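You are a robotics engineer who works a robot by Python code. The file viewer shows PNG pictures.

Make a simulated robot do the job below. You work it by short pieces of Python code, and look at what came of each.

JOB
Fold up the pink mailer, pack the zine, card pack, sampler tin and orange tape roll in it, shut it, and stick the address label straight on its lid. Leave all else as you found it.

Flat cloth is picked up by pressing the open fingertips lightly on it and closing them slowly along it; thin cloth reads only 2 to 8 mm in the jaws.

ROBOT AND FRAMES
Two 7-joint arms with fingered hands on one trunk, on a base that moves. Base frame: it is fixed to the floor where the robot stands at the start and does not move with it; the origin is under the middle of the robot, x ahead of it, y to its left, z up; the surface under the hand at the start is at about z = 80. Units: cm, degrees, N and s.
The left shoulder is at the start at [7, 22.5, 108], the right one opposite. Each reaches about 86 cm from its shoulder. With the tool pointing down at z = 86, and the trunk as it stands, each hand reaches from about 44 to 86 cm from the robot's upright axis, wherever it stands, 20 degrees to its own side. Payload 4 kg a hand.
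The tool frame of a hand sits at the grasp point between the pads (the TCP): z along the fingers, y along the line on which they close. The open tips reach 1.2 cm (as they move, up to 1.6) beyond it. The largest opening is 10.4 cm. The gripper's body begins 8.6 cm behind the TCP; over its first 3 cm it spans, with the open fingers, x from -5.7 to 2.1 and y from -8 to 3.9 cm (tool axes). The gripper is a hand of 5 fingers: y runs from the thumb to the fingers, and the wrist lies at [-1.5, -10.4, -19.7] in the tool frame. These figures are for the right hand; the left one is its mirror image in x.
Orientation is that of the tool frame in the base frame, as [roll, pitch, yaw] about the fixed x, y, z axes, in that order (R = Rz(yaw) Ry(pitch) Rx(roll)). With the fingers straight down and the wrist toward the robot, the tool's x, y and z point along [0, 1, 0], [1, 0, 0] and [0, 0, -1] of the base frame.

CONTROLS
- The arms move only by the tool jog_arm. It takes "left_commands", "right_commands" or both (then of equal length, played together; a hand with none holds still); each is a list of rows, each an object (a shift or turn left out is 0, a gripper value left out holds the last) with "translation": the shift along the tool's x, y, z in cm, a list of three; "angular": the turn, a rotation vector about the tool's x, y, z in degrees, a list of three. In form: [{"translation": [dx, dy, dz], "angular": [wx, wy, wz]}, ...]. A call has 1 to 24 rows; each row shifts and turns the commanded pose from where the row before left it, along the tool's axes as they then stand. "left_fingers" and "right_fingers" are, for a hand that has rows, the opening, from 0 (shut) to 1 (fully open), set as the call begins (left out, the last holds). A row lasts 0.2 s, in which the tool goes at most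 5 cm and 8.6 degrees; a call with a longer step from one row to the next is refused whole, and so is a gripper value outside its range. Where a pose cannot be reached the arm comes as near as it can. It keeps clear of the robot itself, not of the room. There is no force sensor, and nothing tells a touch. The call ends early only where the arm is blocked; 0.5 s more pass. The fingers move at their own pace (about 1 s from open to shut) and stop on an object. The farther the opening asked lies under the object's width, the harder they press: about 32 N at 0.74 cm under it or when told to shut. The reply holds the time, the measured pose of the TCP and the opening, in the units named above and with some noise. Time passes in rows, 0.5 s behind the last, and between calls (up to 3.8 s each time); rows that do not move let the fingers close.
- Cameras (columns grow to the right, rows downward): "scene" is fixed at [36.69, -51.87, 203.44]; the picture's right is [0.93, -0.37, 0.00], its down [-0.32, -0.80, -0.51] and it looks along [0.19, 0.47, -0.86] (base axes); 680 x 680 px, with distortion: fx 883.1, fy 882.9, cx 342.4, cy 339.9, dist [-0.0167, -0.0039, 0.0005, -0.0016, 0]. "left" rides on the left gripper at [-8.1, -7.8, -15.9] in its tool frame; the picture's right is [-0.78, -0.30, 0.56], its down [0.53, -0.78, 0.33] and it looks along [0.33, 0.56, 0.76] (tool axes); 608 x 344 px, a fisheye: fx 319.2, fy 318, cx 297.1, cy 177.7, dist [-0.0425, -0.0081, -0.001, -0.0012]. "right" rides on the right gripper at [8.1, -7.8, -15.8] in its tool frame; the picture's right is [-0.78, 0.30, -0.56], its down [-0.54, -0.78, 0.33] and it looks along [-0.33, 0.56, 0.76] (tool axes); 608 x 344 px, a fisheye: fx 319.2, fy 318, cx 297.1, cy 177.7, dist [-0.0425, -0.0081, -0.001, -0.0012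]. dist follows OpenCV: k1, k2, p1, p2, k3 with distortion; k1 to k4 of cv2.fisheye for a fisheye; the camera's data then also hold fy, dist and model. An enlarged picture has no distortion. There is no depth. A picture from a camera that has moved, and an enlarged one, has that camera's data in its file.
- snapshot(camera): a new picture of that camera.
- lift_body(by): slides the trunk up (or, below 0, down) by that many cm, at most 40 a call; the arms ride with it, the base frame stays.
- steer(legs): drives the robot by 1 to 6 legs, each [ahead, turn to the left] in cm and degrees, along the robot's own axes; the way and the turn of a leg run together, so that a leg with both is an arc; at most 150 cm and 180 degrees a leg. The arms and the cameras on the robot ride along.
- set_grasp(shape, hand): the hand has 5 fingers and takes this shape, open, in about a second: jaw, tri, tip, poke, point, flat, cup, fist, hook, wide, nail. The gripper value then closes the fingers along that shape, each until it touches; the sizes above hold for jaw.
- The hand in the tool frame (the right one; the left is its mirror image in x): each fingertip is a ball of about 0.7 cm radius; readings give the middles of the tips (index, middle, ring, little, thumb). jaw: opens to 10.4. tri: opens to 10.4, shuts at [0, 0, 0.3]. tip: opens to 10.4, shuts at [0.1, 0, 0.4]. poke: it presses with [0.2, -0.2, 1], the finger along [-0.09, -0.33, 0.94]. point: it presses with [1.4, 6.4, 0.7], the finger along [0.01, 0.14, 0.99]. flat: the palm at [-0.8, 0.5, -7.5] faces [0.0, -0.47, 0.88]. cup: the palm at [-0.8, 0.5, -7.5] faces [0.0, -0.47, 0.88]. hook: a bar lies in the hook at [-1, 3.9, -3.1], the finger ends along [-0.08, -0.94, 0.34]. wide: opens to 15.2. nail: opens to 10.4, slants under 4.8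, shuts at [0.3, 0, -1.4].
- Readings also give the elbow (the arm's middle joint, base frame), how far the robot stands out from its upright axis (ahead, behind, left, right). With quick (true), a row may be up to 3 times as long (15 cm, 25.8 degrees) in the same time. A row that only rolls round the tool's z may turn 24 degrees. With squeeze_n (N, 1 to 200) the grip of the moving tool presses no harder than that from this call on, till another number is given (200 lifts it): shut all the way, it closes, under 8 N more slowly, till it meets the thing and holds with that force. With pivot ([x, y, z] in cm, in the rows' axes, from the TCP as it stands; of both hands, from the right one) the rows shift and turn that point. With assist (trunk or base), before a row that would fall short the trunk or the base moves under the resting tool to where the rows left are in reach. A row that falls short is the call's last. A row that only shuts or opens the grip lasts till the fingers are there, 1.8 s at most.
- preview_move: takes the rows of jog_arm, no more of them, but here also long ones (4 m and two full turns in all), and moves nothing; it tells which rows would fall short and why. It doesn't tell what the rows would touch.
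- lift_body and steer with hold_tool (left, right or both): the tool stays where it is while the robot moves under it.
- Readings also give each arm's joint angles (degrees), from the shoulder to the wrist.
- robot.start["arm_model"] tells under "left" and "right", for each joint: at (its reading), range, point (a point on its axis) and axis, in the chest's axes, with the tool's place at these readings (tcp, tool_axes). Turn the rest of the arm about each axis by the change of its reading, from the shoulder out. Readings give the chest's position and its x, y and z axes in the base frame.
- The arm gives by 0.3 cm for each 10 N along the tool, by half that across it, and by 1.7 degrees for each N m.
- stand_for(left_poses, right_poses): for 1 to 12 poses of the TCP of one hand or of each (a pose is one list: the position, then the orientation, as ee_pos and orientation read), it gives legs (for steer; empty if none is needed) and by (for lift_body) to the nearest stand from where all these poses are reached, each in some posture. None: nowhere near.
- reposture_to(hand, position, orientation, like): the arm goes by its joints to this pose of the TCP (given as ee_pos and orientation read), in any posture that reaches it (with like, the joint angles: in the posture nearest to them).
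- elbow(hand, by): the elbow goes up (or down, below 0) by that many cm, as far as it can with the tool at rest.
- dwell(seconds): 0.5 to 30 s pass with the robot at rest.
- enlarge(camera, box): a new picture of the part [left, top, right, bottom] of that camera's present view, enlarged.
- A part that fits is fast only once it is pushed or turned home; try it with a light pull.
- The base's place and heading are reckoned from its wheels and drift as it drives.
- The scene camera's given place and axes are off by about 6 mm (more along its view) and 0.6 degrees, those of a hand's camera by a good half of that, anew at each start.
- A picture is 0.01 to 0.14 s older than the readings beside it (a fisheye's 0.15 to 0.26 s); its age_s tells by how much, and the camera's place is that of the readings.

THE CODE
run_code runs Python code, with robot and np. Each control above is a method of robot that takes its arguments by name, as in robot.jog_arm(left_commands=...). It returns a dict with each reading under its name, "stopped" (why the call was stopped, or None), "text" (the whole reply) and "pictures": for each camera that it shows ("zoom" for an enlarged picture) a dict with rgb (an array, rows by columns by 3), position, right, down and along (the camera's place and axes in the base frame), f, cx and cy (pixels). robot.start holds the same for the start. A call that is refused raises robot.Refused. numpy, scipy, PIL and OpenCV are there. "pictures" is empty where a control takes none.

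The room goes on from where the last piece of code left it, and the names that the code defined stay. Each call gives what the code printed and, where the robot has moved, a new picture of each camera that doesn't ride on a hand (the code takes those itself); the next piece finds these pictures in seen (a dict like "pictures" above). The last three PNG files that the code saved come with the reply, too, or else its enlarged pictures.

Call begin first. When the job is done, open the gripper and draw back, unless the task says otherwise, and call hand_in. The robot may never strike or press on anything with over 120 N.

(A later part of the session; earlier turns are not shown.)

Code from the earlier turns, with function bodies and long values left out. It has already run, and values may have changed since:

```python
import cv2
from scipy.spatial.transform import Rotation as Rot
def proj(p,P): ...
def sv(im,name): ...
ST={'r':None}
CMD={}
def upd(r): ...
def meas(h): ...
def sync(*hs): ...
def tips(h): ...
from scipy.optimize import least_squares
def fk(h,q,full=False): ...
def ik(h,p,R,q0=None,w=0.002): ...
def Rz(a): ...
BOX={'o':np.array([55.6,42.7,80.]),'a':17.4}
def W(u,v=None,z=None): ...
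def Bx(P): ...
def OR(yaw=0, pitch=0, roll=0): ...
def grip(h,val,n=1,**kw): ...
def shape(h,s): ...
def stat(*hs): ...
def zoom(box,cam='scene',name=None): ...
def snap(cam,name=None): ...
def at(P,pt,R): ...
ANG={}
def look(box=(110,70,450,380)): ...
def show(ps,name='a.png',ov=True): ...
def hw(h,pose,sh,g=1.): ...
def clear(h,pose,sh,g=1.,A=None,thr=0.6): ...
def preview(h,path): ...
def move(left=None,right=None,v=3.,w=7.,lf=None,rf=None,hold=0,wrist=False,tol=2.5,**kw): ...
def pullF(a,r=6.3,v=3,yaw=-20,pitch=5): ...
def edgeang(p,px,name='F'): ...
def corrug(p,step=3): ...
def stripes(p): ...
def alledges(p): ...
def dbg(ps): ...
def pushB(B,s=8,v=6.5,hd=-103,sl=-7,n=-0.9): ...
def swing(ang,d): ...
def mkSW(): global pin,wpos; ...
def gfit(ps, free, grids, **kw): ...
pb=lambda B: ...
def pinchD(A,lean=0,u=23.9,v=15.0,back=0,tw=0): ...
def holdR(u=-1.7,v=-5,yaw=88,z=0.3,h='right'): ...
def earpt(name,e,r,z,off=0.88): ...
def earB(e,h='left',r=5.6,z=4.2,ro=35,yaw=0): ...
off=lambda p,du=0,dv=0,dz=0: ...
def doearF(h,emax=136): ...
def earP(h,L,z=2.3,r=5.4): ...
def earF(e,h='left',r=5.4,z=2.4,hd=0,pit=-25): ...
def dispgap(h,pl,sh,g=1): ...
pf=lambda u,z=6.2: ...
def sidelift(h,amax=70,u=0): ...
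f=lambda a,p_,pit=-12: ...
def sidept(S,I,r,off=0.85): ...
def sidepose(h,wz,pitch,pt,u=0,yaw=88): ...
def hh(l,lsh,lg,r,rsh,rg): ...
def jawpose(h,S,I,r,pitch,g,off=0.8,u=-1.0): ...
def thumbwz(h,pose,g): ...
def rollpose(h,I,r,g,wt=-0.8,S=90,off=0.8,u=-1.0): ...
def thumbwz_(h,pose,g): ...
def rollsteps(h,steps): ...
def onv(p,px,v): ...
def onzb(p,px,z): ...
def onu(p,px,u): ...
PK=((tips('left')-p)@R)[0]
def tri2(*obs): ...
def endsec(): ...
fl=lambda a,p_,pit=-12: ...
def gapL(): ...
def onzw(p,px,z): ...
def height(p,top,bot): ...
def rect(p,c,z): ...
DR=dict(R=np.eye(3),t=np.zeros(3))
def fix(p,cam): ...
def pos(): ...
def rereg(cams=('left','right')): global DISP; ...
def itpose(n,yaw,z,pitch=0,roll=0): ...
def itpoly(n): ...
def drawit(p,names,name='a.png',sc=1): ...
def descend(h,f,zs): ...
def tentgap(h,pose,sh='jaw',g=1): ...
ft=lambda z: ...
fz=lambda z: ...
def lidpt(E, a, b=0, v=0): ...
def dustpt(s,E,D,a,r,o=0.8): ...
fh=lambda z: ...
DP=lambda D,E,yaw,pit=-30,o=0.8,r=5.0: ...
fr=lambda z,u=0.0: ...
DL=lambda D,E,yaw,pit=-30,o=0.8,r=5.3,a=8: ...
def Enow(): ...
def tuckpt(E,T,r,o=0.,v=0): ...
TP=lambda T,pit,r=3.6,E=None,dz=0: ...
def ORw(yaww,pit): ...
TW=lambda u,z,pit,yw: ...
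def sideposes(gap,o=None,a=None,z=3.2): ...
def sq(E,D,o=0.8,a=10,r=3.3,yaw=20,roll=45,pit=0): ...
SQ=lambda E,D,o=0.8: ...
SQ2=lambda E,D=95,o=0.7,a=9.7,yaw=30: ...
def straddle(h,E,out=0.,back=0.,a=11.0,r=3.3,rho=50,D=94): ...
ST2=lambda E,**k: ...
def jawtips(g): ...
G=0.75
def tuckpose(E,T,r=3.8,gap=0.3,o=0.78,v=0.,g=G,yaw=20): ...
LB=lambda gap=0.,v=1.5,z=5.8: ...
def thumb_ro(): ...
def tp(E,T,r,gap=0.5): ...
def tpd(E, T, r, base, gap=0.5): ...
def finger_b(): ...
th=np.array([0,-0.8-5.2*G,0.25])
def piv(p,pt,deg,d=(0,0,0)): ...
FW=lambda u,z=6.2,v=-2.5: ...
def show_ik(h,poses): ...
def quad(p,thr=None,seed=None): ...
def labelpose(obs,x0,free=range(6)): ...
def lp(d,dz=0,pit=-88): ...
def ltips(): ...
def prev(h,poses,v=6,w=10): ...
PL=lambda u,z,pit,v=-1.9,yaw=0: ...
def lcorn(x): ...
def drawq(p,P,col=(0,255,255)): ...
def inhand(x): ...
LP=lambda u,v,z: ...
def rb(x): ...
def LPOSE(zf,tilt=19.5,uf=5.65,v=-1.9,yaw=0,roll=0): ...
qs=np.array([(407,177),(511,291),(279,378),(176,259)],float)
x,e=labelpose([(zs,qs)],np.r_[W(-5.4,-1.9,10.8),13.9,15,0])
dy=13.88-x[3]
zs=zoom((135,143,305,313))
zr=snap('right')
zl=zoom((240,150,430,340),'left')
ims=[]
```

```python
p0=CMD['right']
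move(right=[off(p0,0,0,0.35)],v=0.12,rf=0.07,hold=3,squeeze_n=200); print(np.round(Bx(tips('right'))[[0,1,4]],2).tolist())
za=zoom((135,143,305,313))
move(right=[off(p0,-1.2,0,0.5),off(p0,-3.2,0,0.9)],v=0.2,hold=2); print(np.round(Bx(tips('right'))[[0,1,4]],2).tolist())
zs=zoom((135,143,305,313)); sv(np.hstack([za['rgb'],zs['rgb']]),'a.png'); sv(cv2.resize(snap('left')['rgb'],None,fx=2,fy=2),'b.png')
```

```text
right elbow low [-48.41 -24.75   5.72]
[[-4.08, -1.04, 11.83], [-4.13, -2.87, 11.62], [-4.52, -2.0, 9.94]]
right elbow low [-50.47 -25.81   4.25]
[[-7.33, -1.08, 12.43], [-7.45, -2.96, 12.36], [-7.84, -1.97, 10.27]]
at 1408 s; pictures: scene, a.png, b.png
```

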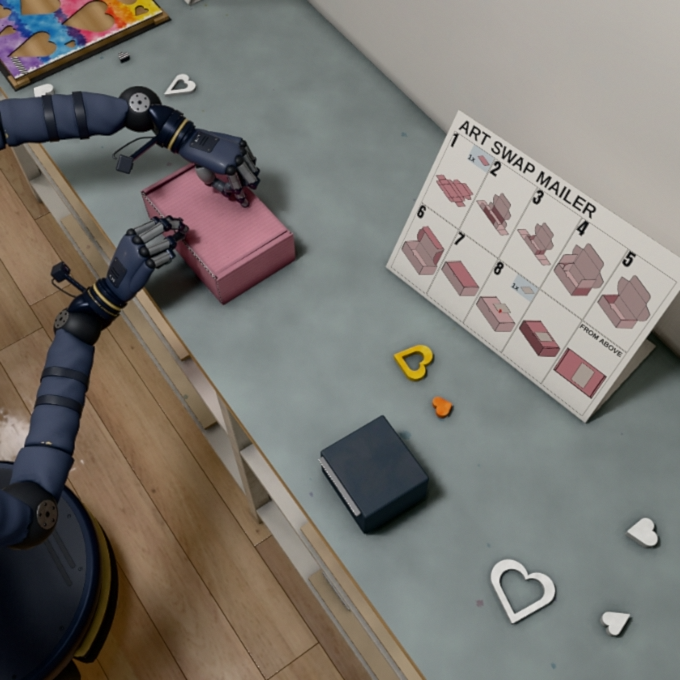

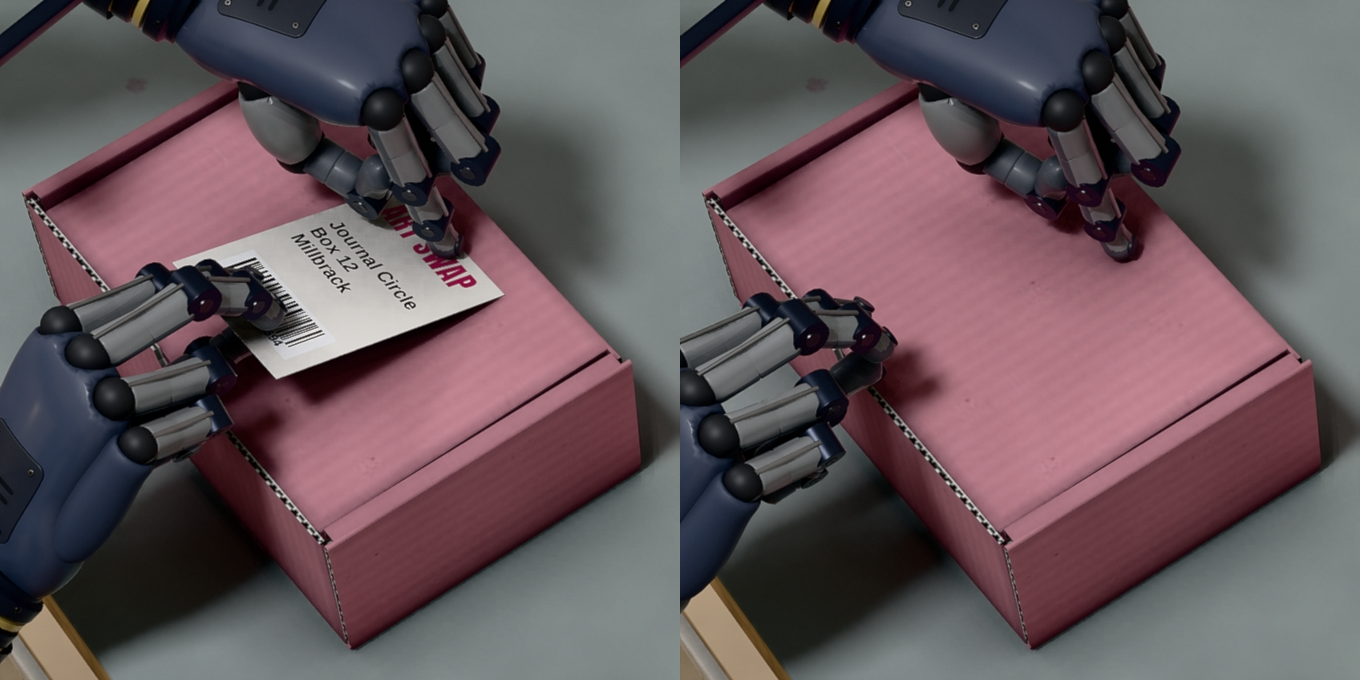

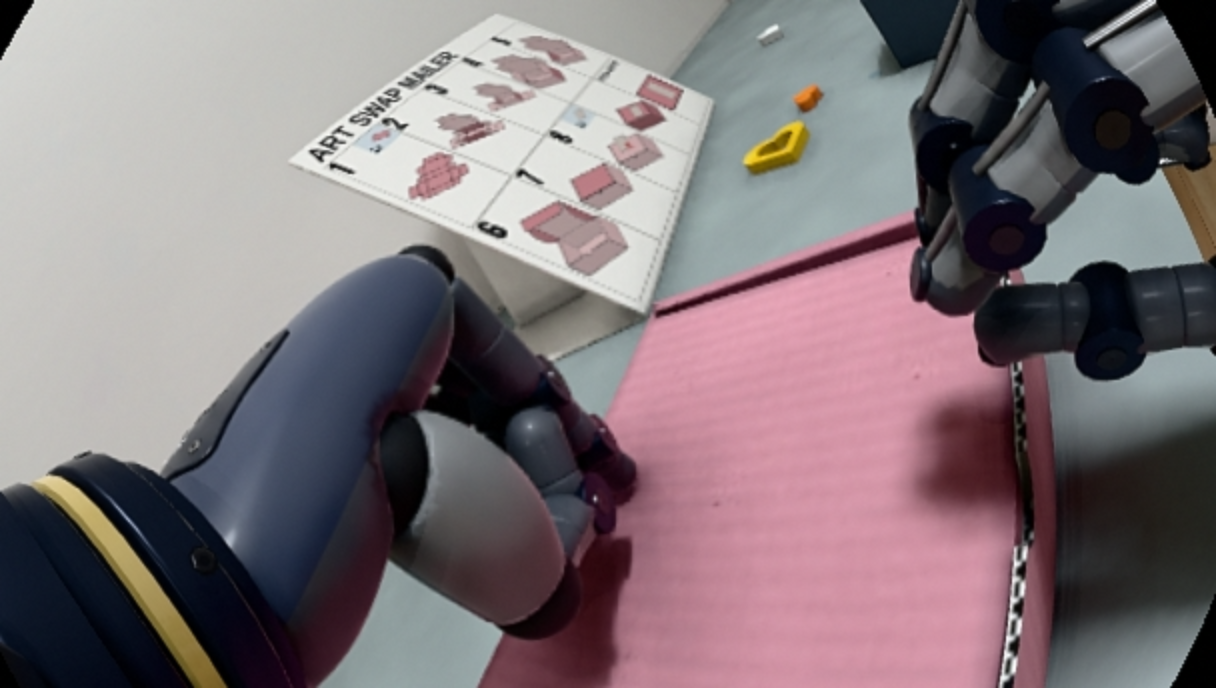

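```python
stat()
a=zoom((0,0,340,340)); b=zoom((0,340,340,680)); c=zoom((340,0,680,340)); d=zoom((340,340,680,680))
sv(np.vstack([np.hstack([a['rgb'],c['rgb']]),np.hstack([b['rgb'],d['rgb']])]),'a.png')
sv(cv2.resize(snap('right')['rgb'],None,fx=2,fy=2),'b.png')
sv(np.hstack([zoom((270,190,370,290),'left')['rgb'],zoom((215,170,275,230))['rgb'][:608,:608]]),'c.png')
```

```text
left poke w 0.0 tcp [ 4.93 -1.63  8.65] y [ 0.42 -0.78  0.47] z [ 0.22 -0.41 -0.88] q [74.9, 12.8, -77.7, 33.1, -44.9, 41.5, 107.7] elb [-32.  25.  26.]
   idx [ 4.6  -1.63  8.37] mid [ 4.47  1.01 12.66] thb [ 3.32  0.06 12.15]
right tri w 0.81 tcp [-7.95 -1.99 11.36] y [ 0.18 -0.04  0.98] z [ 0.98  0.01 -0.18] q [24.8, 5.1, -52.4, 82.1, 81.0, 52.3, -69.9] elb [-50. -26.   4.]
   idx [-7.33 -1.08 12.43] mid [-7.45 -2.96 12.36] thb [-7.84 -1.97 10.27]
at 1408 s; pictures: a.png, b.png, c.png
```

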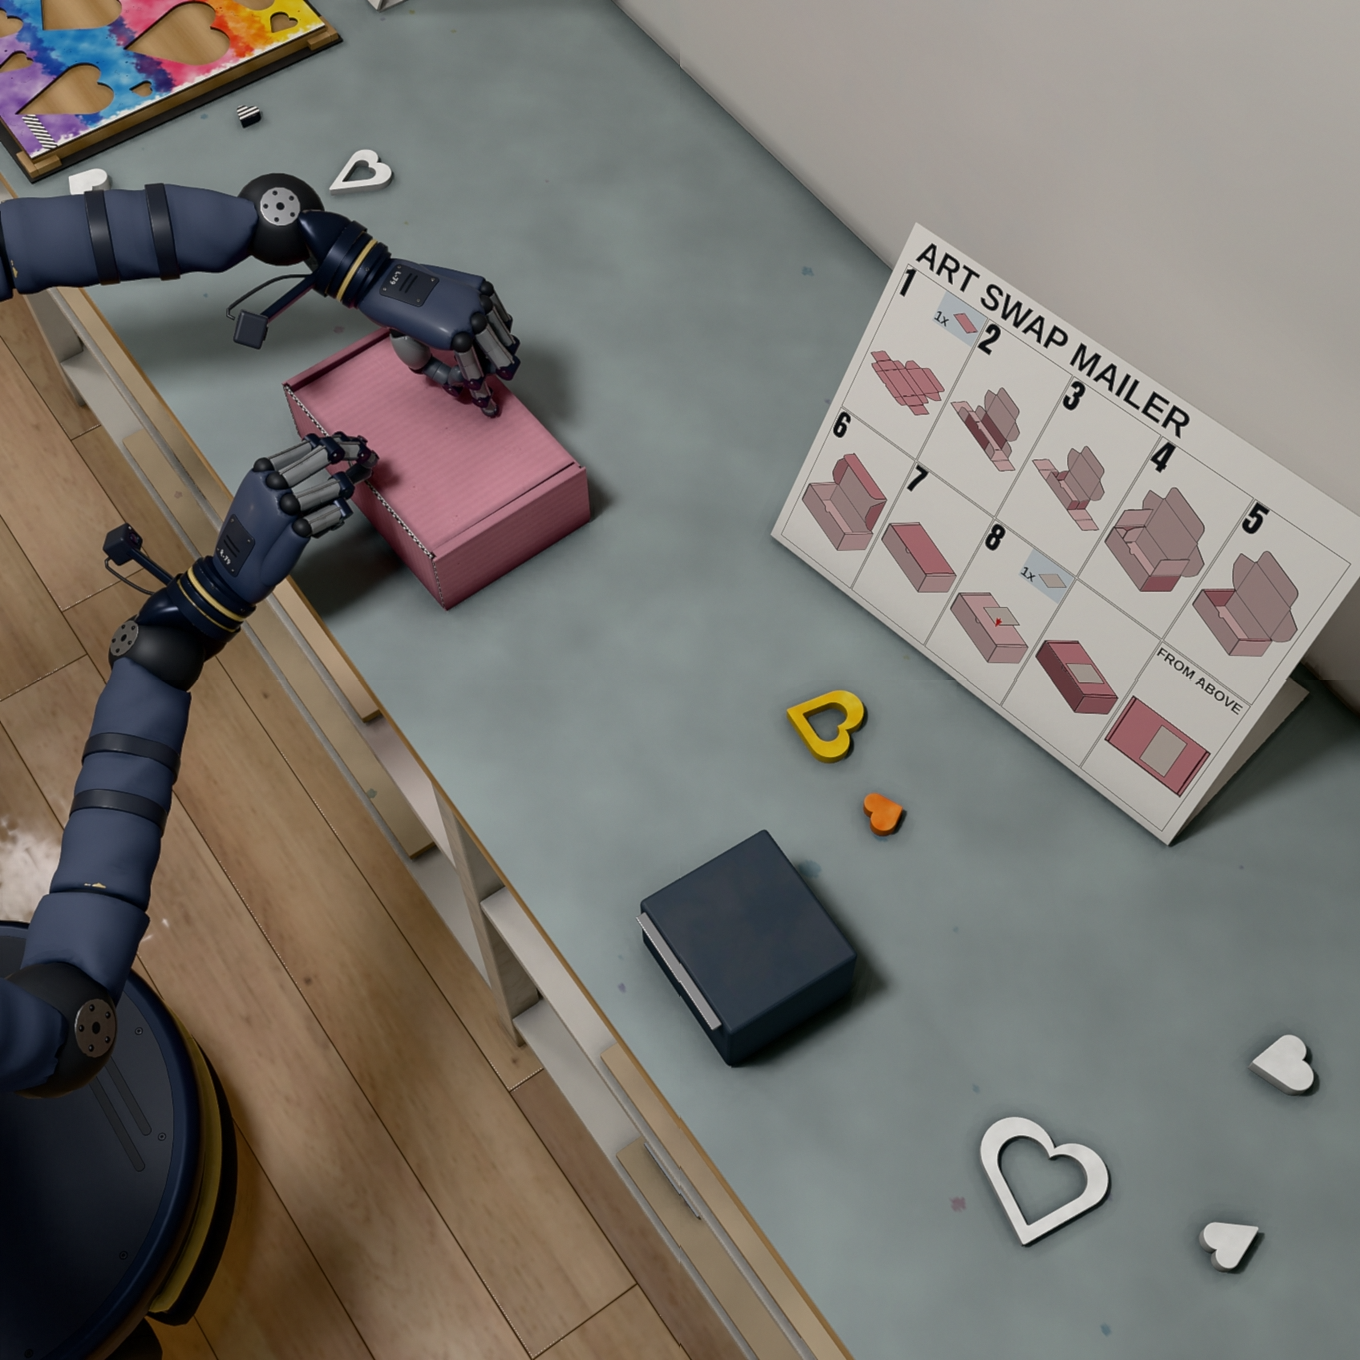

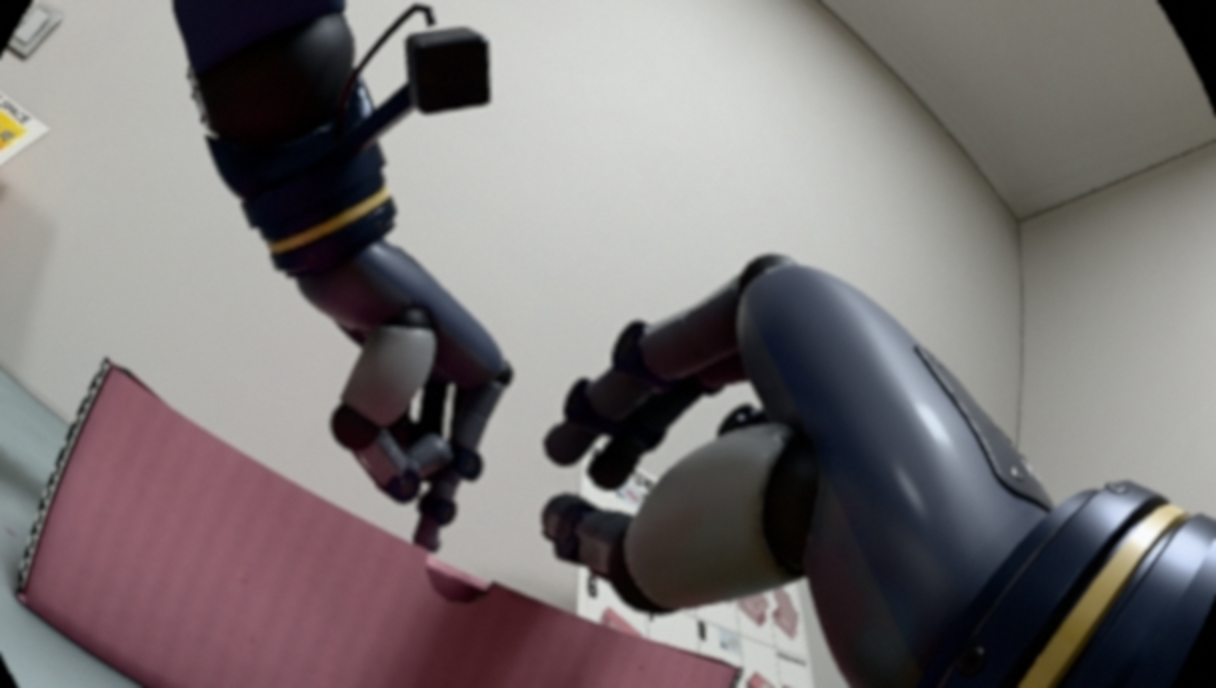

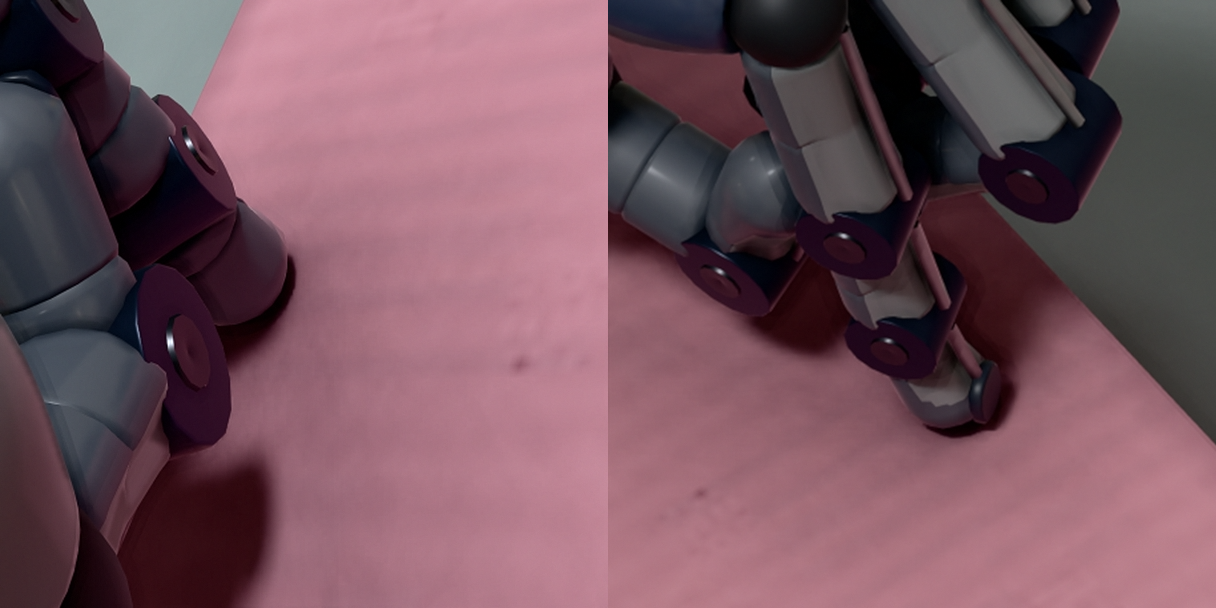

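```python
move(left=[LP(4.9,-1.8,9.5)],v=0.15,hold=2)
za=zoom((135,143,305,313))
move(left=[LP(5,-1.8,14),LP(14,6,24)],right=[PL(-14,17,-70,v=-8)],v=1.5,hold=2)
zs=zoom((135,143,305,313)); sv(np.hstack([za['rgb'],zs['rgb']]),'a.png'); sv(cv2.resize(snap('left')['rgb'],None,fx=2,fy=2),'b.png')
```

```text
Traceback (most recent call last):
  File "code268", line 4, in <module>
    move(left=[LP(5,-1.8,14),LP(14,6,24)],right=[PL(-14,17,-70,v=-8)],v=1.5,hold=2)
    ~~~~^^^^^^^^^^^^^^^^^^^^^^^^^^^^^^^^^^^^^^^^^^^^^^^^^^^^^^^^^^^^^^^^^^^^^^^^^^^
  File "code56", line 20, in move
    if 'every row is in reach' not in pv['text']: raise RuntimeError(pv['text'])
                                                  ^^^^^^^^^^^^^^^^^^^^^^^^^^^^^^
RuntimeError: left hand would fall short: row 12, 13, 14, 15, 16, 17, 18, 19 (row 12: the arm is stretched; short by 0.6 cm and 0.0 degrees; no clear posture reaches the last pose from here; it does with the base 20.0 cm ahead and 0.0 to the left; with assist the robot looks for a place from which the rows are in reach)
left fingertips at the last pose, as now bent (base frame): [[63.8, 49.0, 104.1], [63.1, 51.7, 108.3], [63.8, 53.2, 108.9], [64.5, 54.3, 109.5], [62.2, 50.5, 107.8]]
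right fingertips at the last pose, as now bent (base frame): [[40.6, 29.6, 97.9], [40.9, 27.8, 97.9], [35.4, 24.8, 98.2], [35.0, 23.5, 98.4], [39.9, 28.5, 95.9]]
at 1410 s; pictures: scene, 2024_zoom.png
```

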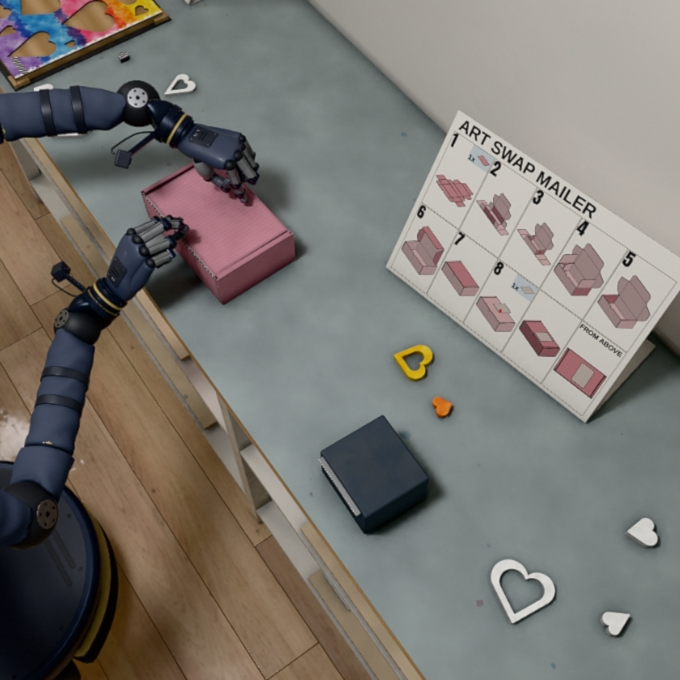

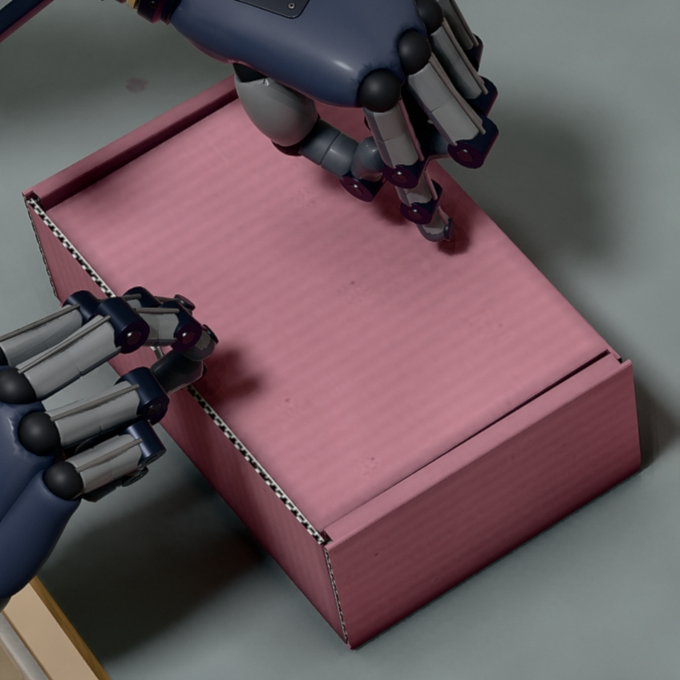

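```python
import time; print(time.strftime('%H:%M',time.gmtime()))
move(left=[LP(3,0,14),(W(0,14,26),OR(-45,-10))],right=[PL(-12,17,-70,v=-6),(W(-8,-20,24),OR(15,-35))],v=2,hold=2)
a=snap('left'); b=snap('right')
sv(np.vstack([cv2.resize(a['rgb'],None,fx=2,fy=2),cv2.resize(b['rgb'],None,fx=2,fy=2)]),'a.png')
```

```text
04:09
Traceback (most recent call last):
  File "code269", line 3, in <module>
    move(left=[LP(3,0,14),(W(0,14,26),OR(-45,-10))],right=[PL(-12,17,-70,v=-6),(W(-8,-20,24),OR(15,-35))],v=2,hold=2)
    ~~~~^^^^^^^^^^^^^^^^^^^^^^^^^^^^^^^^^^^^^^^^^^^^^^^^^^^^^^^^^^^^^^^^^^^^^^^^^^^^^^^^^^^^^^^^^^^^^^^^^^^^^^^^^^^^^
  File "code56", line 20, in move
    if 'every row is in reach' not in pv['text']: raise RuntimeError(pv['text'])
                                                  ^^^^^^^^^^^^^^^^^^^^^^^^^^^^^^
RuntimeError: right hand would fall short: row 11, 12, 13, 14, 15 (row 11: joint 5 at its end (1 is at the shoulder); short by 1.4 cm and 3.0 degrees; another posture of the arm reaches the last pose; with assist the robot looks for a place from which the rows are in reach)
left fingertips at the last pose, as now bent (base frame): [[48.3, 53.1, 105.9], [48.0, 54.6, 110.7], [48.4, 56.2, 111.4], [48.9, 57.4, 112.1], [47.3, 53.3, 110.1]]
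right fingertips at the last pose, as now bent (base frame): [[49.6, 19.7, 104.2], [50.4, 18.1, 104.3], [46.9, 14.4, 108.0], [47.1, 13.1, 108.5], [48.4, 18.0, 103.0]]
at 1410 s; pictures: scene
```

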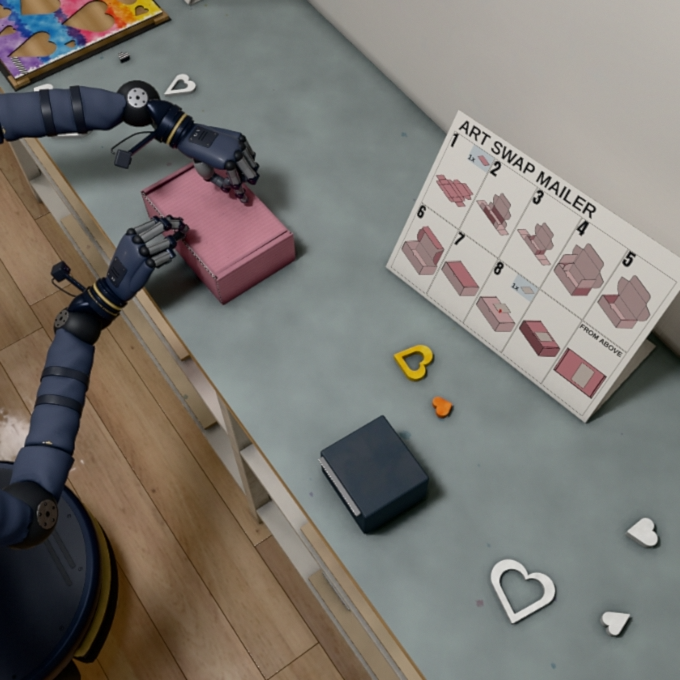

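```python
move(left=[LP(3,0,14),(W(0,14,26),OR(-45,-10))],right=[PL(-12,17,-70,v=-6),PL(-12,24,-68,v=-26)],v=2,hold=2); stat()
a=snap('left'); b=snap('right')
sv(np.vstack([cv2.resize(a['rgb'],None,fx=2,fy=2),cv2.resize(b['rgb'],None,fx=2,fy=2)]),'a.png')
w_=zoom((330,60,608,338),'left'); sv(w_['rgb'],'b.png')
```

```text
right elbow low [-56.83 -47.06  11.63]
left poke w 0.0 tcp [-0.12 13.89 26.31] y [ 0.7  -0.7   0.18] z [ 0.13 -0.12 -0.98] q [107.9, 37.9, -104.1, 67.2, -61.5, 47.5, 160.2] elb [-36.  39.  42.]
   idx [-0.49 13.86 26.09] mid [-0.36 15.33 30.91] thb [-1.31 14.21 30.33]
right tri w 0.81 tcp [-12.42 -26.08  24.01] y [0.37 0.   0.93] z [ 0.93 -0.   -0.37] q [19.0, 44.7, -27.9, 124.4, 143.5, 41.6, -105.1] elb [-57. -47.  12.]
   idx [-11.6  -25.13  24.89] mid [-11.72 -27.01  24.93] thb [-12.53 -26.11  22.92]
at 1414 s; pictures: scene, a.png, b.png
```

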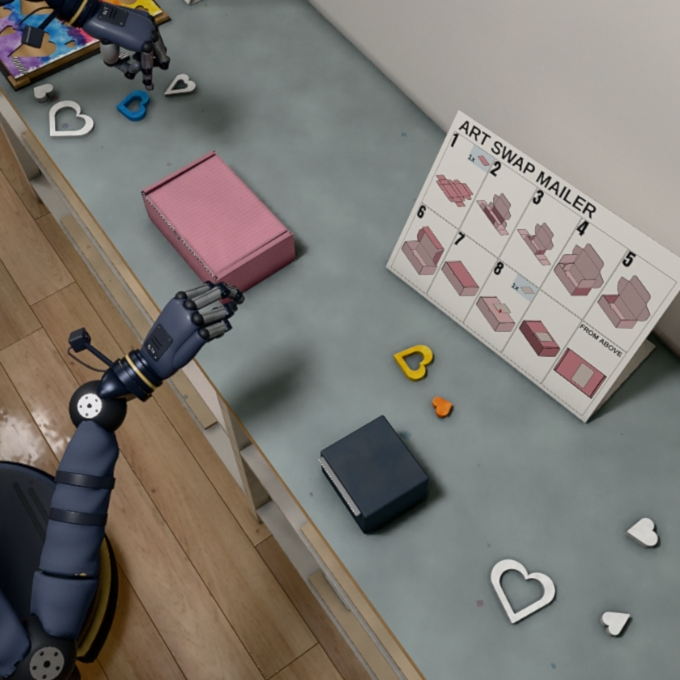

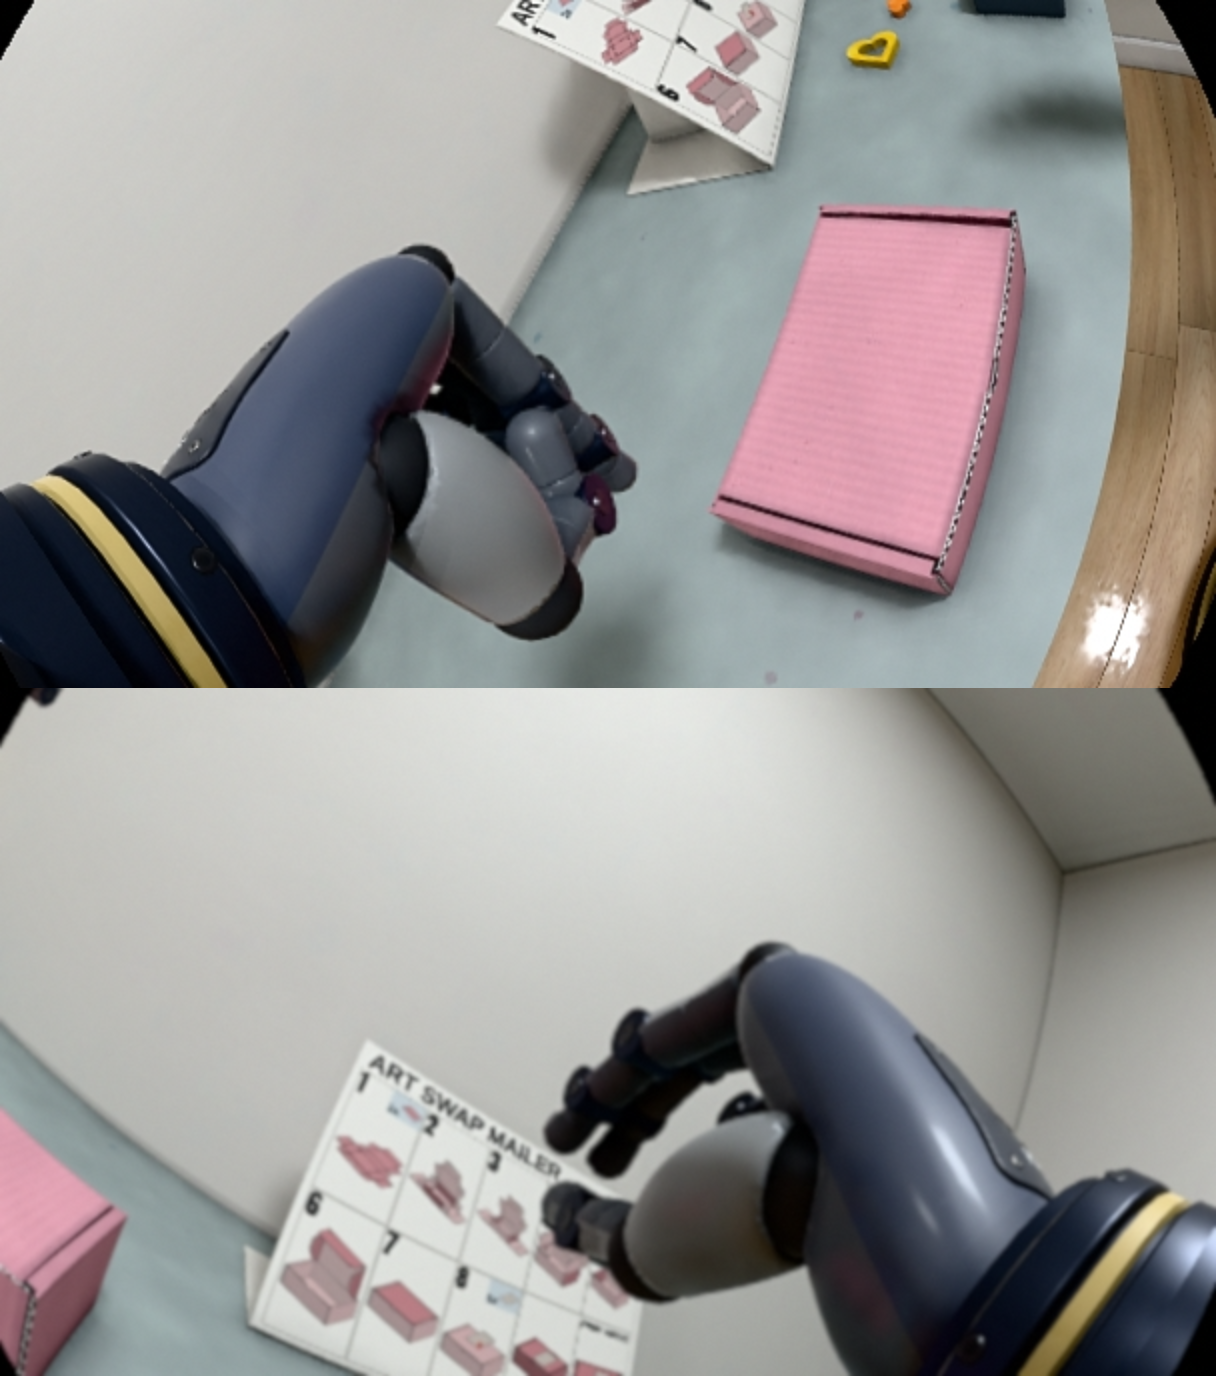

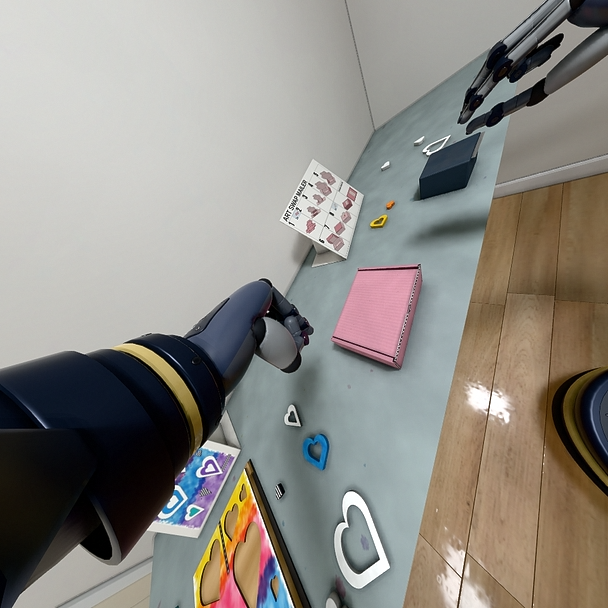

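```python
upd(robot.elbow(hand='right',by=-10)); stat('right')
print(prev('right',[(W(-10,-28,24),OR(10,-45)),(W(0,-24,24),OR(18,-24))]))
```

```text
right tri w 0.81 tcp [-12.42 -26.1   23.96] y [0.37 0.   0.93] z [ 0.93 -0.   -0.37] q [10.3, 22.0, -8.4, 124.5, 164.5, 30.0, -144.8] elb [-59. -36.   4.]
   idx [-11.61 -25.15  24.84] mid [-11.72 -27.03  24.88] thb [-12.54 -26.13  22.87]
right hand would fall short: row 4, 5, 6 (row 4: joint 3, 5 at its end (1 is at the shoulder); short by 3.5 cm and 8.0 degrees; another posture of the arm reaches the last pose; with assist the robot looks for a place from which the rows are in reach)
right fingertips at the last pose, as now bent (base frame): [[58.2, 17.7, 104.0], [59.1, 16.1, 104.1], [56.6, 12.7, 108.7], [56.9, 11.5, 109.3], [57.0, 15.9, 103.2]]
at 1415 s; pictures: scene
```

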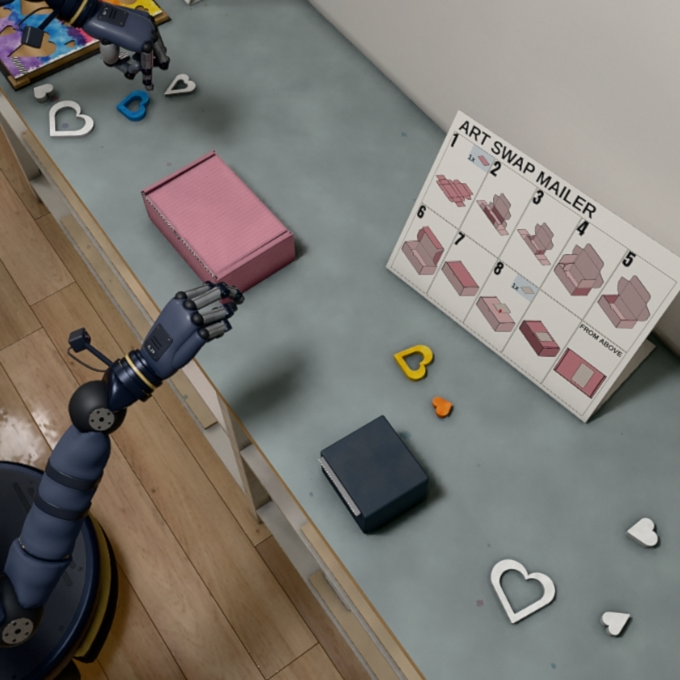

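```python
def rpy(R): return Rot.from_matrix(R).as_euler('xyz',degrees=True).tolist()
tgt=(W(-12,-30,28),OR(10,-45))
q,e=ik('right',*tgt,np.array([25,25,0,115,20,-58,10.])); print(np.round(q),e)
q1=np.array(ST['r']['right_joint angles'])
for t in np.linspace(0,1,7):
    p,R=fk('right',q1+(q-q1)*t); X,r_,N=hw('right',(p,R),'tri',0.1); print(np.round(Bx(p),0),'low',round((X[:,2]-r_).min(),1))
upd(robot.reposture_to(hand='right',position=tgt[0].tolist(),orientation=rpy(tgt[1]),like=q.tolist())); sync('right'); stat('right')
```

```text
[ 29.  30.   2. 122.  34. -64.   8.] 0.0002557999553499615
[-12. -26.  24.] low 17.3
[-14. -26.  33.] low 19.2
[-17. -22.  38.] low 21.3
[-18. -18.  38.] low 23.4
[-16. -18.  34.] low 25.7
[-14. -22.  30.] low 27.9
[-12. -30.  28.] low 26.1
right tri w 0.8 tcp [-11.97 -30.04  27.88] y [0.7  0.12 0.71] z [ 0.7   0.12 -0.71] q [62.0, 72.0, -56.3, 121.7, 23.2, -38.7, 62.5] elb [-56. -55.  29.]
   idx [-11.05 -28.92  28.36] mid [-10.82 -30.79  28.45] thb [-12.49 -30.17  26.93]
at 1420 s; pictures: scene
```

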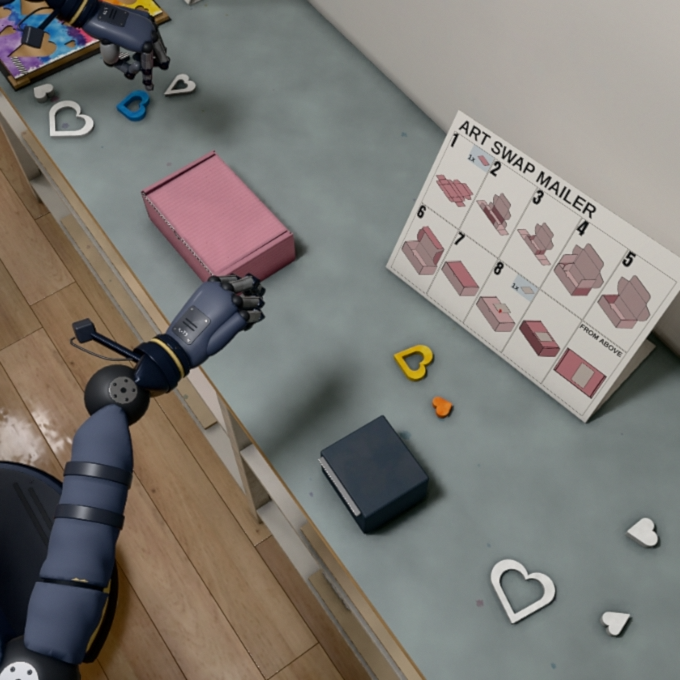

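```python
move(right=[(W(-14,-18,24),OR(18,-30))],left=[(W(-8,14,24),OR(-60,-25))],v=2.5)
upd(robot.steer(legs=[[13,0]])); sync(); upd(robot.lift_body(by=6,hold_tool='both')); sync(); pos()
shape('right','jaw'); grip('right',G,3); sync()
move(right=[FW(-13,z=13,v=-6)],left=[(W(-3,17,15),OR(-75,-32))],v=2.5); stat()
ps=look(); show(ps,'b.png')
```

```text
robot [-4.78, 24.12, 11.5] box-frame [-58.9  -1.6] -2.4 chest z 39.629999999999995
left poke w 0.0 tcp [-3.05 16.92 15.11] y [ 0.22 -0.82  0.53] z [ 0.14 -0.51 -0.85] q [64.6, 63.3, -78.4, 89.0, -29.3, 45.6, 94.3] elb [-35.  49.  33.]
   idx [-3.37 16.98 14.82] mid [-2.98 19.87 18.94] thb [-4.3  19.16 18.44]
right jaw w 7.62 tcp [-9.03 -4.76 15.36] y [0.87 0.28 0.41] z [ 0.39  0.12 -0.91] q [55.0, 33.3, -76.0, 127.5, 6.7, -76.6, 67.8] elb [-29. -42.  23.]
   idx [-5.   -2.88 16.91] mid [-4.59 -4.37 16.85] thb [-12.98  -5.94  13.18]
at 1429 s; pictures: scene, b.png
```

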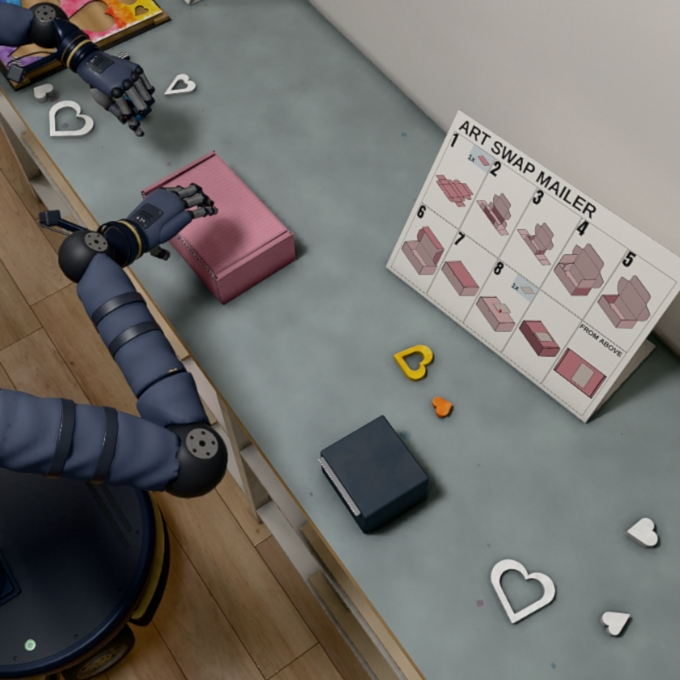

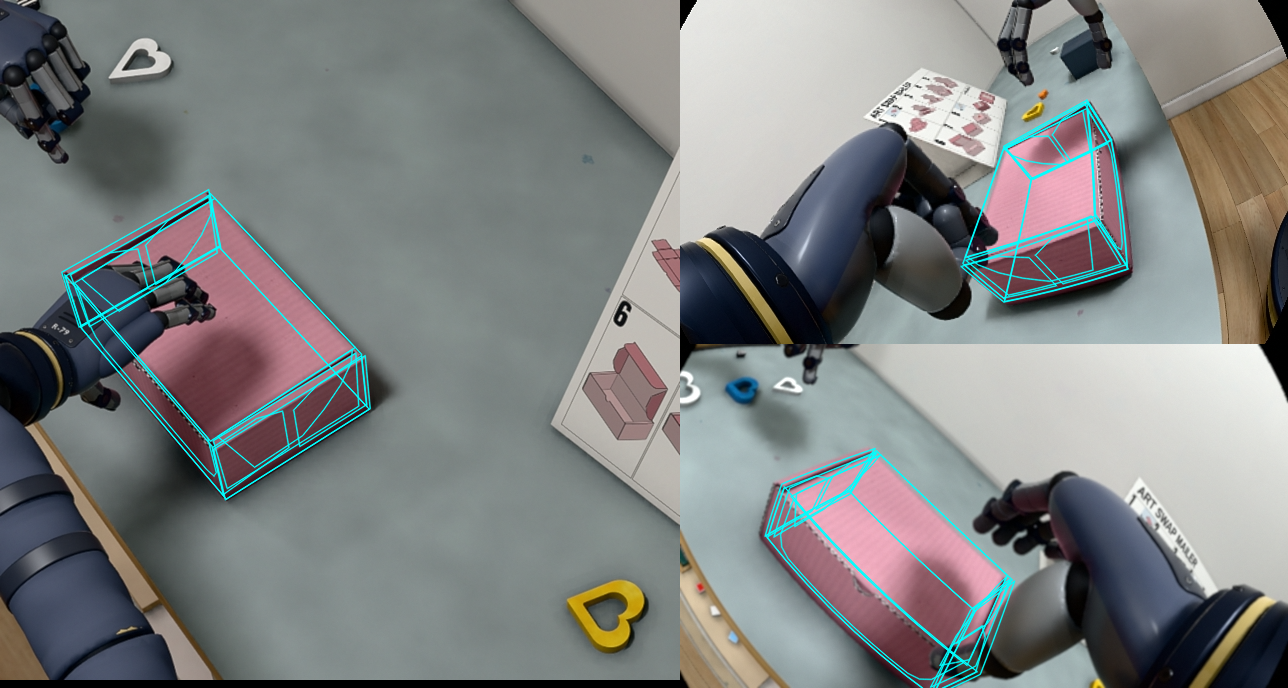

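```python
zl=zoom((270,95,480,305),'left'); zr=zoom((75,100,315,340),'right'); zn=zoom((160,220,205,265),'right')
sv(zl['rgb'],'a.png'); sv(zr['rgb'],'b.png'); sv(zn['rgb'],'c.png')
```

```text
at 1429 s; pictures: a.png, b.png, c.png
```

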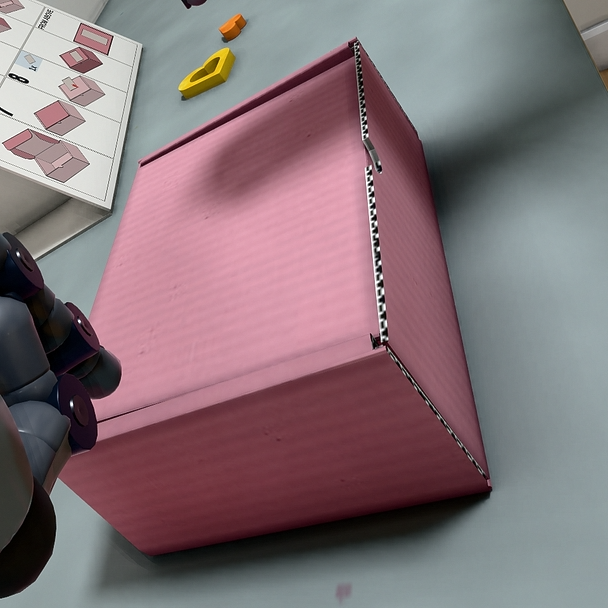

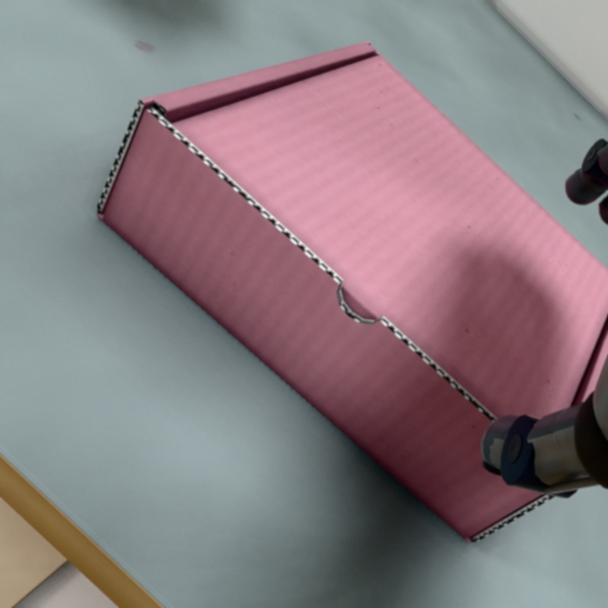

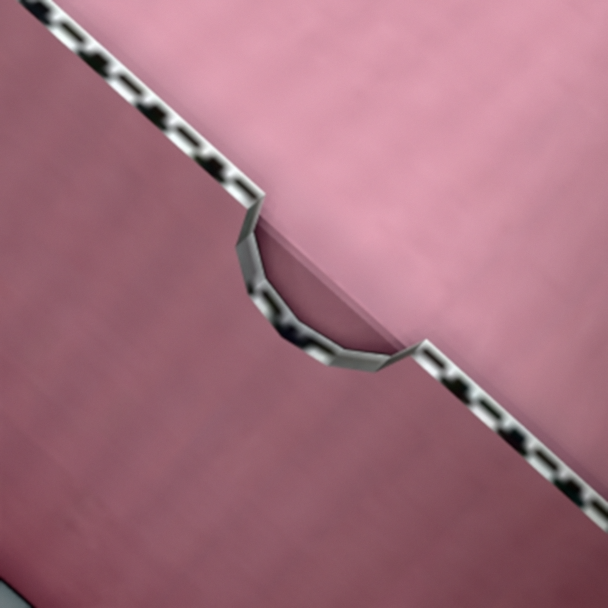

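```python
def boxfit(obs,apply=True):
    def rb(x): return np.concatenate([((proj(p,np.array([x[0],x[1],80.03+x[3]])+np.array(P,float)@Rz(x[2]).T)-np.array(q,float))/p['f']*np.linalg.norm(BOX['o']-p['position'])).ravel() for p,P,q in obs])
    s=least_squares(rb,[*BOX['o'][:2],BOX['a'],0]); print('box',np.round(s.x,2),'max res',np.round(np.abs(s.fun).max(),2))
    if apply: BOX['o']=np.array([s.x[0],s.x[1],80.03]); BOX['a']=s.x[2]
    return s.x
A_,B_,H_=7.55,11.72,7.62
ol=(zl,[(-A_,B_,H_),(-A_,B_,0.03),(A_,B_,0.03),(-A_,-B_,H_),(A_,-B_,H_)],[(386,347),(492,489),(150,556),(358,38),(138,162)])
orr=(zr,[(-A_,B_,H_),(-A_,B_,0.03),(A_,B_,H_),(-A_,-B_,0.03)],[(140,101),(99,217),(372,43),(472,542)])
old=dict(BOX); boxfit([ol],False); boxfit([orr],False); xb=boxfit([ol,orr])
for n,px in(('L',(250,207)),('R',(413,360)),('bottom',(283,337))): print(n,onu(zn,px,-7.55))
print('flap top',onu(zn,(330,285),-7.2),onu(zn,(335,275),-7.15))
# carry the scene camera's registration along
Rr=Rz(BOX['a']-old['a']); t=BOX['o']-Rr@old['o']; DR['R']=Rr@DR['R']; DR['t']=Rr@DR['t']+t
```

```text
box [51.69 39.88 14.16 -0.52] max res 0.11
box [51.5  39.98 14.11 -0.15] max res 0.22
box [51.57 40.04 14.11 -0.31] max res 0.23
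L [-7.55  1.19  7.17]
R [-7.55 -1.11  7.1 ]
bottom [-7.55  0.05  6.03]
flap top [-7.2   0.07  6.68] [-7.15  0.11  6.79]
at 1429 s; pictures: none, as the robot has not moved
```

```python
LH=lambda u,z,v=0.:at((u,v,z),PK,OR(-52,-8,-14))
for p in(LH(7.8,8.2),LH(7.8,11)): print(np.round(ik('left',*p)[0]),round(ik('left',*p)[1],2),clear('left',p,'poke',1,thr=1.2))
NP=lambda u,z,v=0.,pit=-26:at((u,v,z),th,OR(10,pit))
for E in(0,15,30,45):
    P=tuckpt(E,90,0.1,0.75); p=NP(P[0],P[2],pit=-26+E); A=dict(ANG,L=90-E,T=90)
    print(E,np.round(ik('right',*p)[0]),hh(LH(7.8,8.2),'poke',1,p,'jaw',G),clear('right',p,'jaw',G,A,thr=1.0),clear('left',LH(7.8,8.2),'poke',1,A,thr=1.0))
move(right=[NP(-10,9.5),NP(-9.3,7.2)],left=[LH(5,14,8),LH(7.8,10)],v=1.5,hold=2); stat()
zn=zoom((220,265,310,343),'right'); sv(zn['rgb'],'a.png'); sv(cv2.resize(snap('left')['rgb'],None,fx=2,fy=2),'b.png')
```

```text
[  87.   24. -112.   63.  -42.   30.  146.] 0.0 {'B:idx': 0.8, 'B:idxT': -0.1, 'L:idx': 0.8, 'L:idxT': -0.1}
[  90.   25. -112.   65.  -43.   31.  149.] 0.0 {}
0 [ 52.  18. -80. 109.  -5. -77.  74.] 4.0 {'F:thb': 0.4, 'F:thbT': -0.5, 'L:thb': 0.6, 'L:thbT': -0.2, 'T:thb': 0.6, 'T:thbT': -0.2} {'B:idx': 0.8, 'B:idxT': -0.1, 'L:idx': 0.8, 'L:idxT': -0.1}
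15 [ 60.  15. -73. 104.  19. -84.  65.] 2.4 {'L:thb': 0.6, 'L:thbT': -0.2, 'T:thb': 0.6, 'T:thbT': -0.2} {'B:idx': 0.8, 'B:idxT': -0.1, 'L:idx': 0.8, 'L:idxT': -0.1}
30 [ 66.   9. -66.  90.  37. -90.  55.] 0.8 {'L:thb': 0.6, 'L:thbT': -0.2, 'T:thb': 0.6, 'T:thbT': -0.2} {'B:idx': 0.8, 'B:idxT': -0.1, 'L:idx': 0.8, 'L:idxT': -0.1}
45 [ 71.   0. -59.  68.  47. -96.  42.] -0.6 {'L:thb': 0.6, 'L:thbT': -0.2, 'T:thb': 0.6, 'T:thbT': -0.2} {'B:idx': 0.8, 'B:idxT': -0.1, 'L:idx': 0.7, 'L:idxT': -0.1, 'L:thb': 0.8}
left poke w 0.0 tcp [ 7.91 -0.09 10.2 ] y [ 0.64 -0.76  0.13] z [-0.11 -0.26 -0.96] q [85.1, 25.9, -104.5, 63.8, -52.8, 33.9, 152.8] elb [-19.  32.  37.]
   idx [ 7.47 -0.2  10.04] mid [ 8.83  1.92 14.49] thb [ 7.67  0.88 14.29]
right jaw w 7.62 tcp [-5.29  0.75  9.42] y [0.88 0.16 0.44] z [ 0.43  0.08 -0.9 ] q [50.9, 19.0, -81.1, 110.8, -6.7, -78.8, 75.1] elb [-28. -34.  20.]
   idx [-1.11  2.08 11.11] mid [-0.89  0.54 11.05] thb [-9.3   0.11  7.11]
at 1433 s; pictures: scene, a.png, b.png
```

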